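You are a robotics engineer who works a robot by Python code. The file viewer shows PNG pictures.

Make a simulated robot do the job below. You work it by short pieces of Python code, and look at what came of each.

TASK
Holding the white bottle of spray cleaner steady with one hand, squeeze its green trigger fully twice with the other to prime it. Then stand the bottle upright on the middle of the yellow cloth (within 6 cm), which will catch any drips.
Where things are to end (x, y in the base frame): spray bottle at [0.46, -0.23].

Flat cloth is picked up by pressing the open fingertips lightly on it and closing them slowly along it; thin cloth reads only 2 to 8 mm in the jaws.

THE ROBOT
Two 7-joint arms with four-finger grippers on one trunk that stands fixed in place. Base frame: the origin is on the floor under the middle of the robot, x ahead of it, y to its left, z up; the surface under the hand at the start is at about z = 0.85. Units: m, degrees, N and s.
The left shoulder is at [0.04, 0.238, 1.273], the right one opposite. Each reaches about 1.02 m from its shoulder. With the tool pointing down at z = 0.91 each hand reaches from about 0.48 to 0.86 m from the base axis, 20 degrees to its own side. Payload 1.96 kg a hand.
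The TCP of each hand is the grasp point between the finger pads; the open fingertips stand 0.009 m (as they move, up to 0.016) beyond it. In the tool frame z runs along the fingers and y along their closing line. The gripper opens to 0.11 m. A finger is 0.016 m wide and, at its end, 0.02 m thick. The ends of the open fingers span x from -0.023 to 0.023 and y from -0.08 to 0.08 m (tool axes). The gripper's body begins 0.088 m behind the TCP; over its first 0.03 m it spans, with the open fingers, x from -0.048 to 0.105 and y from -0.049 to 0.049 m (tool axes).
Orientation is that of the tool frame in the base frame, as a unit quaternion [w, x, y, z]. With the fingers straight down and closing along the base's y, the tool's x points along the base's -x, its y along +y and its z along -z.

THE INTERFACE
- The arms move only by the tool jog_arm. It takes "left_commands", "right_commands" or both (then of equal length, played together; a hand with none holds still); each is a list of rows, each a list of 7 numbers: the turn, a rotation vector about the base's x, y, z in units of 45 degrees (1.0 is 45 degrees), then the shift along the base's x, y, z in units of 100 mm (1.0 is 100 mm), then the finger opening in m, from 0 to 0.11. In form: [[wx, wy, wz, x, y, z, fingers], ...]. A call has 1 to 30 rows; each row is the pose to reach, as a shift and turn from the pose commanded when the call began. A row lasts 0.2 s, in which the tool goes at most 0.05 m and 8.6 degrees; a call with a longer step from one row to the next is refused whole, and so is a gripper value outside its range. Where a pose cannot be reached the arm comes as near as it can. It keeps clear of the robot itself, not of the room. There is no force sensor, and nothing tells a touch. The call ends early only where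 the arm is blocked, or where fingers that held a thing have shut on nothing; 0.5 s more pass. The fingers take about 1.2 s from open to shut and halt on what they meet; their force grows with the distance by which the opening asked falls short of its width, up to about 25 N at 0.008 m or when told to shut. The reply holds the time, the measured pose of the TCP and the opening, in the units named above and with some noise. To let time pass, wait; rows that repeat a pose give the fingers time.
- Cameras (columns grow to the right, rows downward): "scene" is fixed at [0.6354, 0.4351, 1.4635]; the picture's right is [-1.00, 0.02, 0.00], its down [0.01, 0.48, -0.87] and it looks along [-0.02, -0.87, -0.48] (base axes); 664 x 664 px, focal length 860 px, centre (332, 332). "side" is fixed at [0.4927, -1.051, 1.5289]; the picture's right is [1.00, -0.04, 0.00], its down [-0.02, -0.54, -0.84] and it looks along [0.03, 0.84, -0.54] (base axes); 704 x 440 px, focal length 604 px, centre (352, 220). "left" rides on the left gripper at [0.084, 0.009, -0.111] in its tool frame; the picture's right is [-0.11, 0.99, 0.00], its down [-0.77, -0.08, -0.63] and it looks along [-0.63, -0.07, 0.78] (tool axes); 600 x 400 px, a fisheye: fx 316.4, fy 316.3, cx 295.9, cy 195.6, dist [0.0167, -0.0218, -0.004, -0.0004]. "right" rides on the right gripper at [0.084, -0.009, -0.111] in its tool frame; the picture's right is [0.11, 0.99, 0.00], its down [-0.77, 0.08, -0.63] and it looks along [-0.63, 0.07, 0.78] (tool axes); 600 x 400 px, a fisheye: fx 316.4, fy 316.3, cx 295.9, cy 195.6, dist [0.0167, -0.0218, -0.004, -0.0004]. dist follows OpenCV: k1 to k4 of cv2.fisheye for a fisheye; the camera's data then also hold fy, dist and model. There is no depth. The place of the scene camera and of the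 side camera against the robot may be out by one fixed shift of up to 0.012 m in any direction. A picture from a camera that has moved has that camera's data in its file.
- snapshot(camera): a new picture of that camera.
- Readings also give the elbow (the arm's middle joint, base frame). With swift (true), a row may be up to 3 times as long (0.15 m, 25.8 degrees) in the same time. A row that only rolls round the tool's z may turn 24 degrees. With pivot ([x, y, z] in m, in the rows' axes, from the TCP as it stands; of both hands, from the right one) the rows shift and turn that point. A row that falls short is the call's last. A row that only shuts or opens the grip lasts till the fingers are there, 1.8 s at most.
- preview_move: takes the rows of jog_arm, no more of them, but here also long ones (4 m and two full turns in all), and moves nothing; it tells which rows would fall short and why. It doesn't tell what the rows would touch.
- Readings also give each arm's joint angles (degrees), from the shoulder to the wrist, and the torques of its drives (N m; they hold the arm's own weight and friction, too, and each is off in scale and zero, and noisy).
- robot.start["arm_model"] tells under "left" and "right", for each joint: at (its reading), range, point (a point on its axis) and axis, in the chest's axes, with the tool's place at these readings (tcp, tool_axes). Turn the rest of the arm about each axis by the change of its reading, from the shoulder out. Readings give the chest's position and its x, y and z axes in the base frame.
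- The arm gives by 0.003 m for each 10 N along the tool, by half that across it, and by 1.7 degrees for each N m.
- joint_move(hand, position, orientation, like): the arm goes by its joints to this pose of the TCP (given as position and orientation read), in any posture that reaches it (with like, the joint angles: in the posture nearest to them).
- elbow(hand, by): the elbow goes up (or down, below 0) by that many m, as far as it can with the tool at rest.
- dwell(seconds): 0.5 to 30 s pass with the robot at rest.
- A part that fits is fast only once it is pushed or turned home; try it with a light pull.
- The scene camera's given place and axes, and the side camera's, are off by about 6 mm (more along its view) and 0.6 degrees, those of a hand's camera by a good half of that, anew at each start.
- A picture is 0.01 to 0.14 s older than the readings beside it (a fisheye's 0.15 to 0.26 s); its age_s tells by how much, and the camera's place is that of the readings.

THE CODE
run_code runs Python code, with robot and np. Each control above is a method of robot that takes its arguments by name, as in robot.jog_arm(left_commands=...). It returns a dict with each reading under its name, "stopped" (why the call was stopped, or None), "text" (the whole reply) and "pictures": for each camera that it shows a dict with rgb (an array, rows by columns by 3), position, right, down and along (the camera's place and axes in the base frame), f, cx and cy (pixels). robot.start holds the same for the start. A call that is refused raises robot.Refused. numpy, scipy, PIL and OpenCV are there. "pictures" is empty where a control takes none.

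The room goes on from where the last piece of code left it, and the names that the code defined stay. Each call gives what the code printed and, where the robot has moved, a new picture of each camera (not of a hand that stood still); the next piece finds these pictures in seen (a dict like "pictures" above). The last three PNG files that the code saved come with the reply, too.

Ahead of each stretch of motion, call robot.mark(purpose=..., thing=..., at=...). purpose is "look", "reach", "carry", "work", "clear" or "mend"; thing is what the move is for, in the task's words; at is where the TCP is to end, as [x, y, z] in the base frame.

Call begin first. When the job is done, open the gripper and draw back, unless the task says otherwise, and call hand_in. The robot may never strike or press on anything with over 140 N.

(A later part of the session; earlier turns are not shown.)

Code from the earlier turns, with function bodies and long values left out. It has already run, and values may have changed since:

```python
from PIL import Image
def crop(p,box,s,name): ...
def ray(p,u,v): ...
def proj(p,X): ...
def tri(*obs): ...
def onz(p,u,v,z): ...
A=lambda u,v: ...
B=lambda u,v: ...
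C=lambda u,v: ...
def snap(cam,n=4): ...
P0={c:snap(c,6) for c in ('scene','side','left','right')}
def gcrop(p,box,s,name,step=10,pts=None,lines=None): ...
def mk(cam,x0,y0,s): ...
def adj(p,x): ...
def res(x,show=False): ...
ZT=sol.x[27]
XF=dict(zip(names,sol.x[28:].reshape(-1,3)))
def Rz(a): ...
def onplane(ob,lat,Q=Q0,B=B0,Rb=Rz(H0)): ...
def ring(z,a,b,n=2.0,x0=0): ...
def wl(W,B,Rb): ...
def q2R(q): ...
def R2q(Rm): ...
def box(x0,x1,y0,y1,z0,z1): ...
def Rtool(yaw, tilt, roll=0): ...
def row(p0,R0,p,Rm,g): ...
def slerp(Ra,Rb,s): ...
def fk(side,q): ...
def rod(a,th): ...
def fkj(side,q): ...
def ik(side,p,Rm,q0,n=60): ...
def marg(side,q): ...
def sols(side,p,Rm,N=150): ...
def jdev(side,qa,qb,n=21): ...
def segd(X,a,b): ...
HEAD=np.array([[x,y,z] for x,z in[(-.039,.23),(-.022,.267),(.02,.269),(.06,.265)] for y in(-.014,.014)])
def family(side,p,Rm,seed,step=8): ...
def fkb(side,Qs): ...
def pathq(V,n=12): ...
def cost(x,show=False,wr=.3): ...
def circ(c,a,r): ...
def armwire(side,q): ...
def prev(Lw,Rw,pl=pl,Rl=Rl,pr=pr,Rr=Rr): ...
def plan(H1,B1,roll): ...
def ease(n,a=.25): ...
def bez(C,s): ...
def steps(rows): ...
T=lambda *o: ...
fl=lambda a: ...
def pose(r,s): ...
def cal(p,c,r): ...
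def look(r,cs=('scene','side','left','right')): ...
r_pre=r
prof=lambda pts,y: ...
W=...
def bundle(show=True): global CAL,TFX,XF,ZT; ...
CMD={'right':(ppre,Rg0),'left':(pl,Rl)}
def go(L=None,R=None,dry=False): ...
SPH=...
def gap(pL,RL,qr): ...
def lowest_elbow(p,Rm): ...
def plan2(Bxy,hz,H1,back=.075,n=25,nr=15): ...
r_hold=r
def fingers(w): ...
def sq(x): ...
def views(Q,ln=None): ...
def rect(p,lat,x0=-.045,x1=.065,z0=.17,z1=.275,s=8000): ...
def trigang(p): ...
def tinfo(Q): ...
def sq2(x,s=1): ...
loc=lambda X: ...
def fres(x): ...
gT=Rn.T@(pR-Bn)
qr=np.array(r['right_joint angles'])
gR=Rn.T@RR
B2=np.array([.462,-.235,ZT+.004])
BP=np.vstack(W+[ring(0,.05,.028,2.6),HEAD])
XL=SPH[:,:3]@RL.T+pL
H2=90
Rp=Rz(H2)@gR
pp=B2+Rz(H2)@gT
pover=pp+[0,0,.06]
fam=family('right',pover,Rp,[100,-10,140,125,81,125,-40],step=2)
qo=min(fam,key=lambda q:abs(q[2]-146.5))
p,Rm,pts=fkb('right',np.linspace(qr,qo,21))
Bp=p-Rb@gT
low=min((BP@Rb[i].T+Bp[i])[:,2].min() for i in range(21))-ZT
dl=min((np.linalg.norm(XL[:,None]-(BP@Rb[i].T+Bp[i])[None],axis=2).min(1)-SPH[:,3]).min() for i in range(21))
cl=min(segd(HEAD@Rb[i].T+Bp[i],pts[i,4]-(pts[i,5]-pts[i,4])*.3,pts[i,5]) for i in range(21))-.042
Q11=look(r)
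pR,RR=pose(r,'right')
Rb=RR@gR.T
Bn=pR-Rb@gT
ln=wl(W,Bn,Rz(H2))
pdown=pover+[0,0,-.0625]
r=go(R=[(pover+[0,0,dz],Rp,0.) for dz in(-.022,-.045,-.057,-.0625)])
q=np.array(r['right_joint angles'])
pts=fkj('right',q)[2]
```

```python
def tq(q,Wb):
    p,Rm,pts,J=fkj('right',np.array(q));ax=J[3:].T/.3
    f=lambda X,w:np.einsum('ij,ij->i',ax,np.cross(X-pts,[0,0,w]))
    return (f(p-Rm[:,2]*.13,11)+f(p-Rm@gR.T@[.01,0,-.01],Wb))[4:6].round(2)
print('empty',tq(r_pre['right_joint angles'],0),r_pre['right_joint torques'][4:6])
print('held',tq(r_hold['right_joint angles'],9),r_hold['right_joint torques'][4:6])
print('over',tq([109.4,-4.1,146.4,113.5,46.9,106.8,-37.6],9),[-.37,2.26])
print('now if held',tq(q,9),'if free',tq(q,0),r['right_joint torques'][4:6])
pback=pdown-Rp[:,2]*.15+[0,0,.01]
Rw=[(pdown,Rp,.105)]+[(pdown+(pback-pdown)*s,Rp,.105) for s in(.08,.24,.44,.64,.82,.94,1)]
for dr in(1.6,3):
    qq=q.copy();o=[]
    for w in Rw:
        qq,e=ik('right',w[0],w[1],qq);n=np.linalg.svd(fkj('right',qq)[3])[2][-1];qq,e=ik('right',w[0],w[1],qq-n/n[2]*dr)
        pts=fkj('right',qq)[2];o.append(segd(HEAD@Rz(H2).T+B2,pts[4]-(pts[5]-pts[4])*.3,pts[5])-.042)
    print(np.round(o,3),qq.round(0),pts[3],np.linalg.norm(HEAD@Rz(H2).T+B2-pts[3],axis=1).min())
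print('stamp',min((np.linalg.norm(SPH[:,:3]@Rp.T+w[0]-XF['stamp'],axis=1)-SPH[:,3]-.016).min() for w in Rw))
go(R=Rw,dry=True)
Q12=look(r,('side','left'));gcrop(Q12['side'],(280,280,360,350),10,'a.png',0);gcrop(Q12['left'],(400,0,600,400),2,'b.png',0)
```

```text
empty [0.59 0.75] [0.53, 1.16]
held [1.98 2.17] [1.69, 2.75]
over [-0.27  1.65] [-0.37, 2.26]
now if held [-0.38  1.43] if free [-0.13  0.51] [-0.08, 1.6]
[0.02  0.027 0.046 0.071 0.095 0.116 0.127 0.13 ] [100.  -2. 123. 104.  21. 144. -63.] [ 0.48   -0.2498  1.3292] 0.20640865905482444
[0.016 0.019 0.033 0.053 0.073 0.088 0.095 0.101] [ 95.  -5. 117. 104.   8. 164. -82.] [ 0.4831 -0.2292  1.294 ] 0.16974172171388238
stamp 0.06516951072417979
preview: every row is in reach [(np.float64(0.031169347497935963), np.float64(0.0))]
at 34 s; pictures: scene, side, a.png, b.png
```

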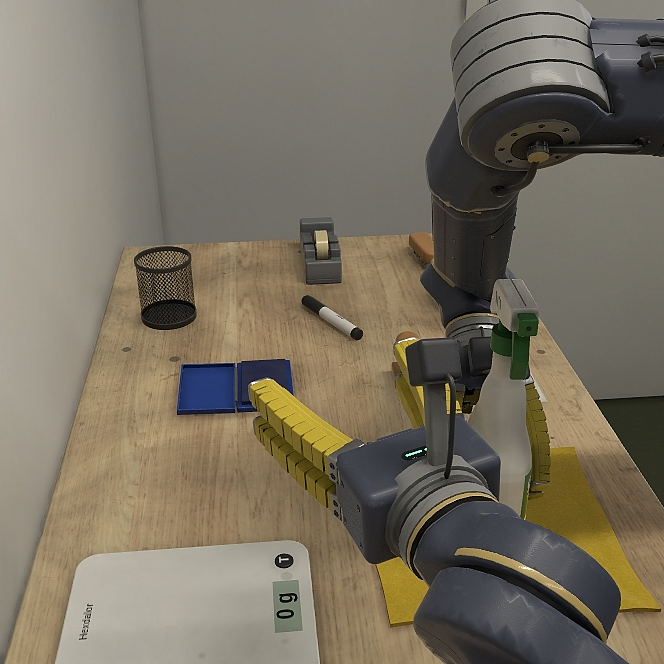

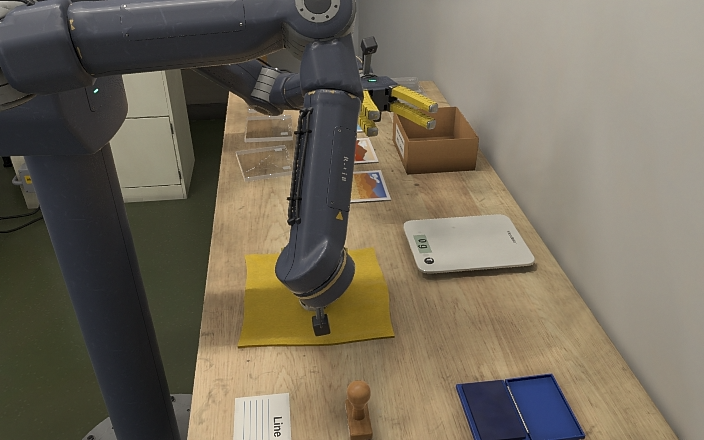

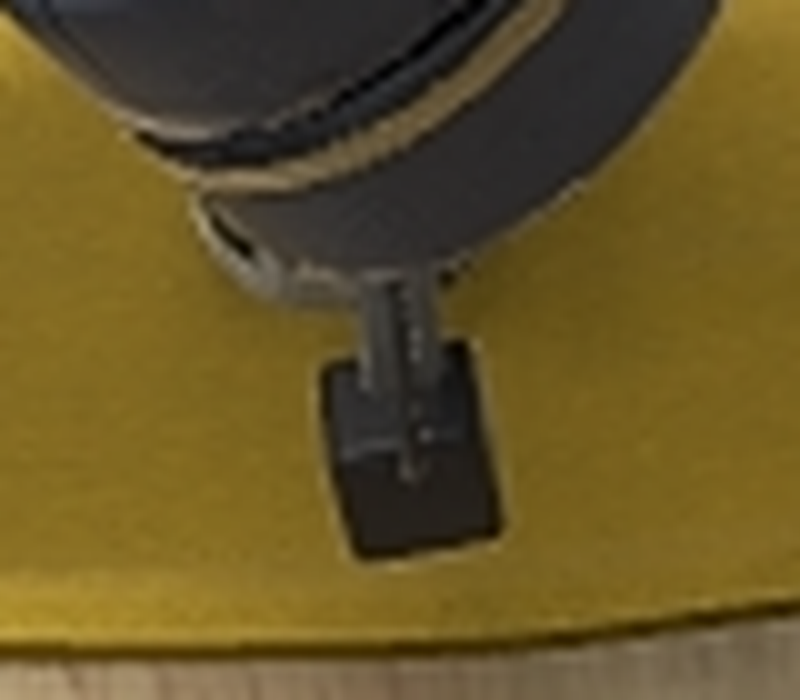

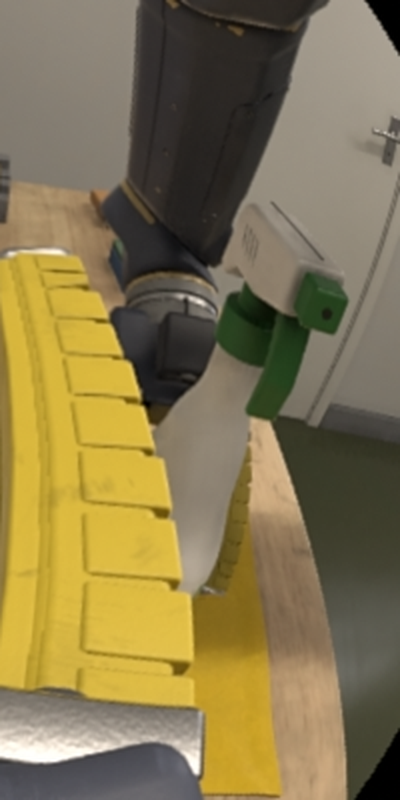

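```python
robot.mark(purpose='clear',thing='spray bottle',at=fl(pback))
r=go(R=Rw)
Q13=look(r);ln=wl(W,B2,Rz(H2))
gcrop(Q13['scene'],(400,250,620,600),3,'a.png',0,lines=ln)
gcrop(Q13['right'],(150,0,450,400),2,'b.png',0,lines=ln)
Image.fromarray(np.vstack([np.hstack([P0['scene']['rgb'][200:],Q13['scene']['rgb'][200:]]),np.hstack([P0['side']['rgb'][:,40:],Q13['side']['rgb'][:,40:]])])).save('c.png')
```

```text
None
time: 36.2
left_position: [0.6154, -0.0865, 1.1132]
left_orientation: [0.414, 0.599, -0.377, 0.573]
left_grip_width: 0.0892
left_joint angles: [43.8, 22.8, -48.9, 106.6, -116.0, 31.0, -22.8]
left_joint torques: [29.73, -2.73, 9.28, 3.48, 0.27, -0.82, -0.2]
left_elbow: [0.3453, 0.3878, 0.9909]
right_position: [0.4671, -0.3485, 1.0077]
right_orientation: [0.315, -0.623, 0.628, 0.344]
right_grip_width: 0.1056
right_joint angles: [106.6, 3.4, 132.9, 103.3, 29.6, 124.2, -46.4]
right_joint torques: [40.46, -3.96, -9.62, -1.99, -0.19, 0.66, -0.26]
right_elbow: [0.4676, -0.2892, 1.3776]
right joints allow a turn about the tool's z of: [250.0, -140.0]
chest position: [-0.0005, -0.0008, 1.2728]
chest axes: [[1.0, 0.0, 0.0], [0.0, 1.0, -0.0001], [0.0, 0.0001, 1.0]]
at 36 s; pictures: scene, right, side, a.png, b.png, c.png
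```

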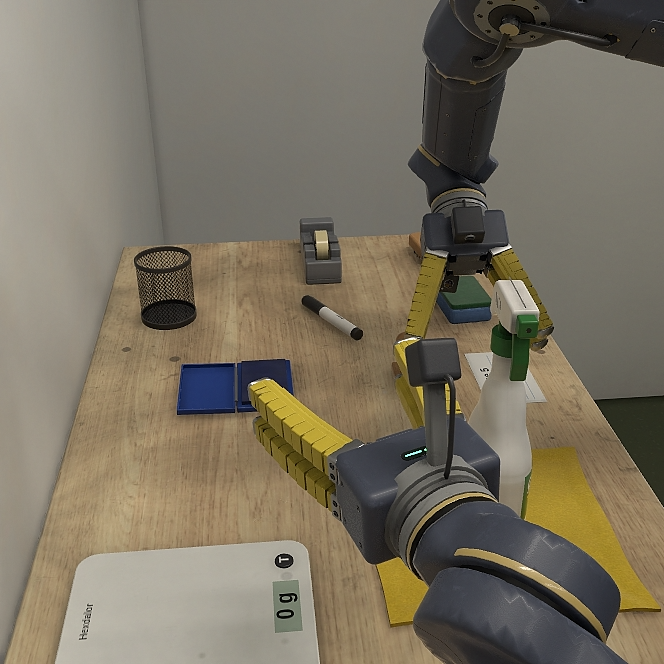

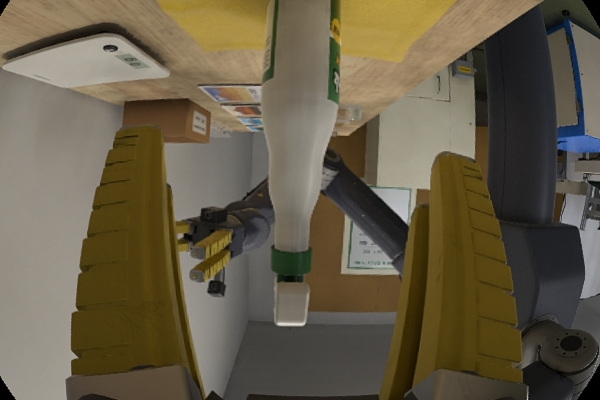

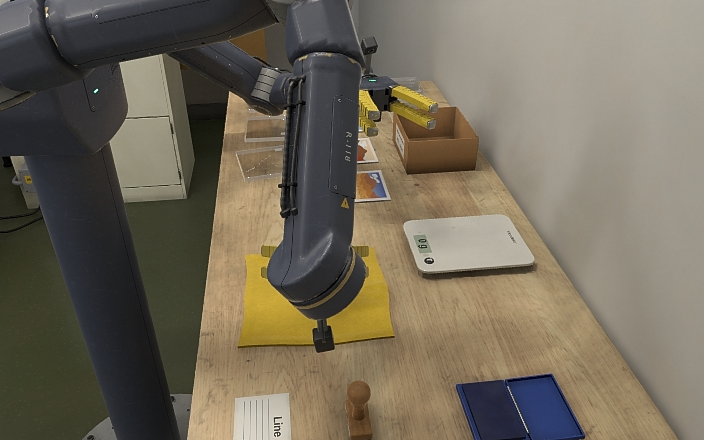

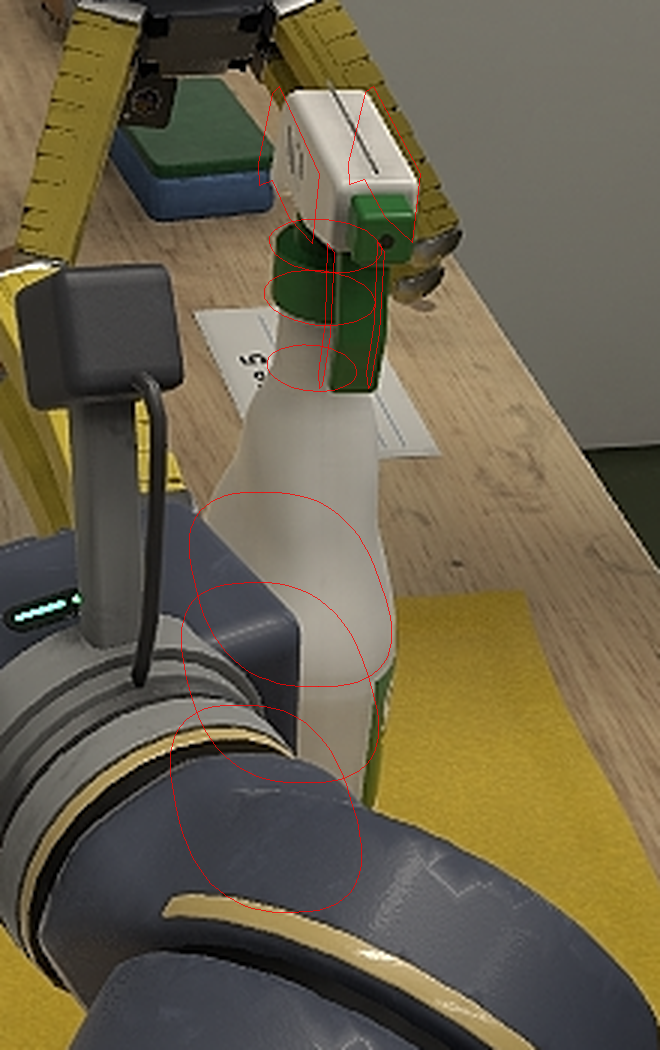

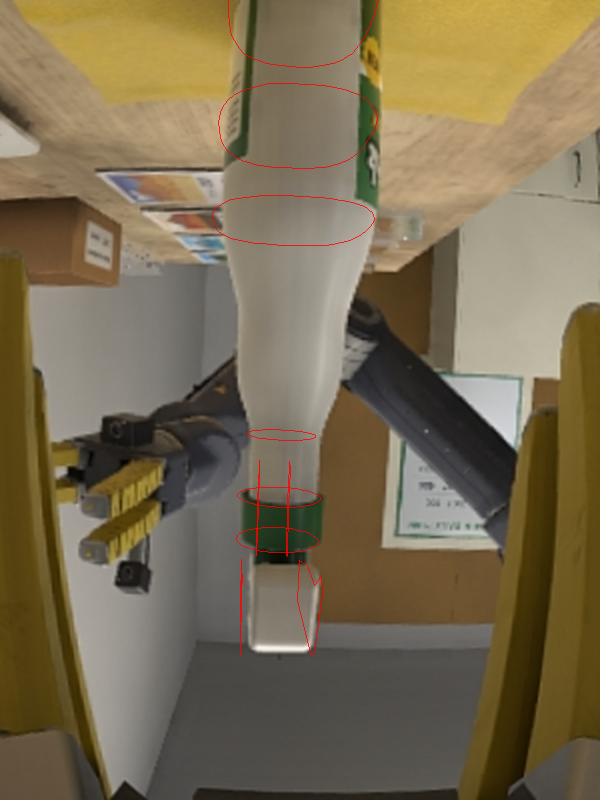

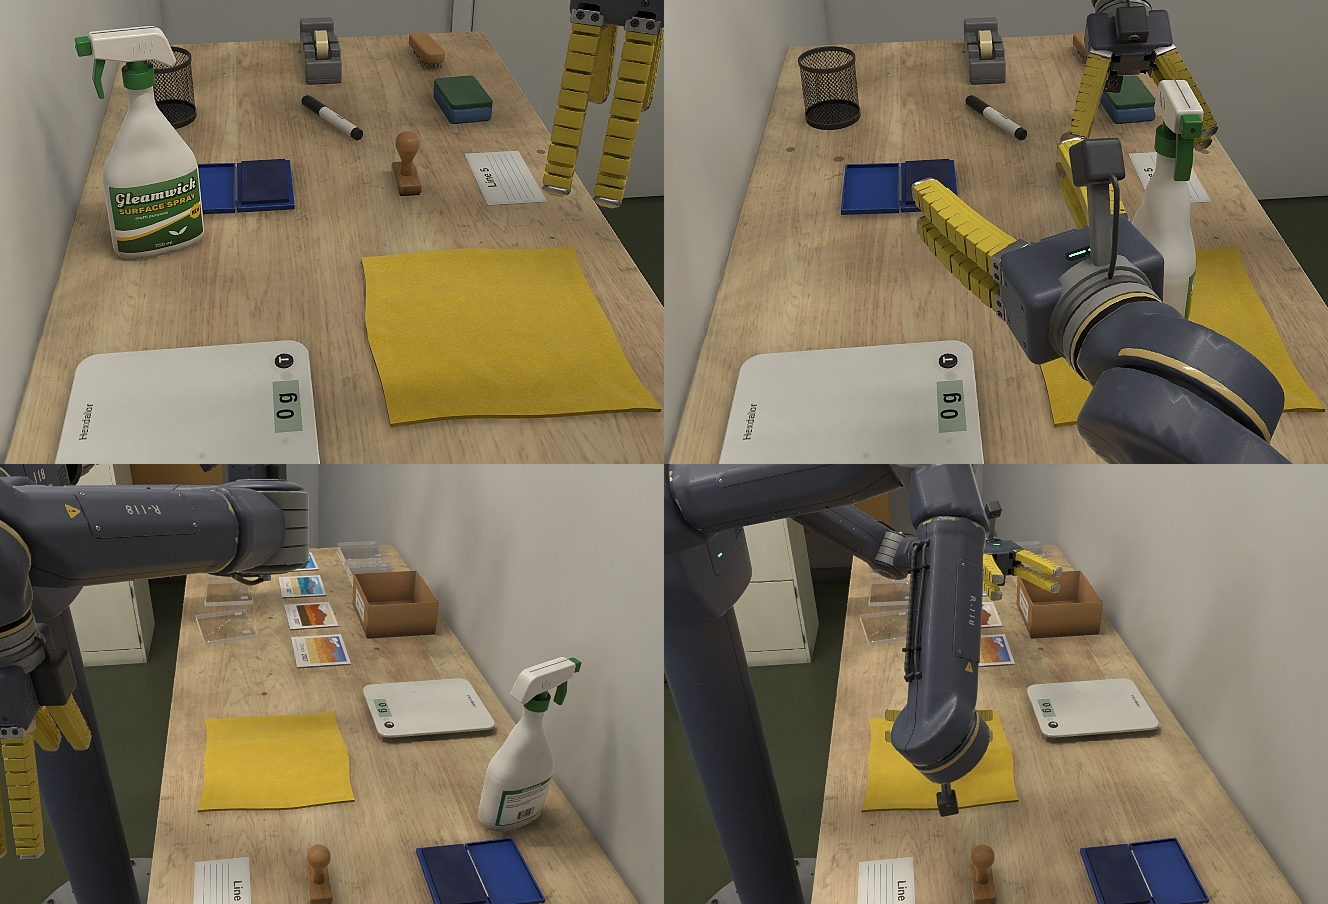

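Request:
hand_in()

```text
Handed in.
```

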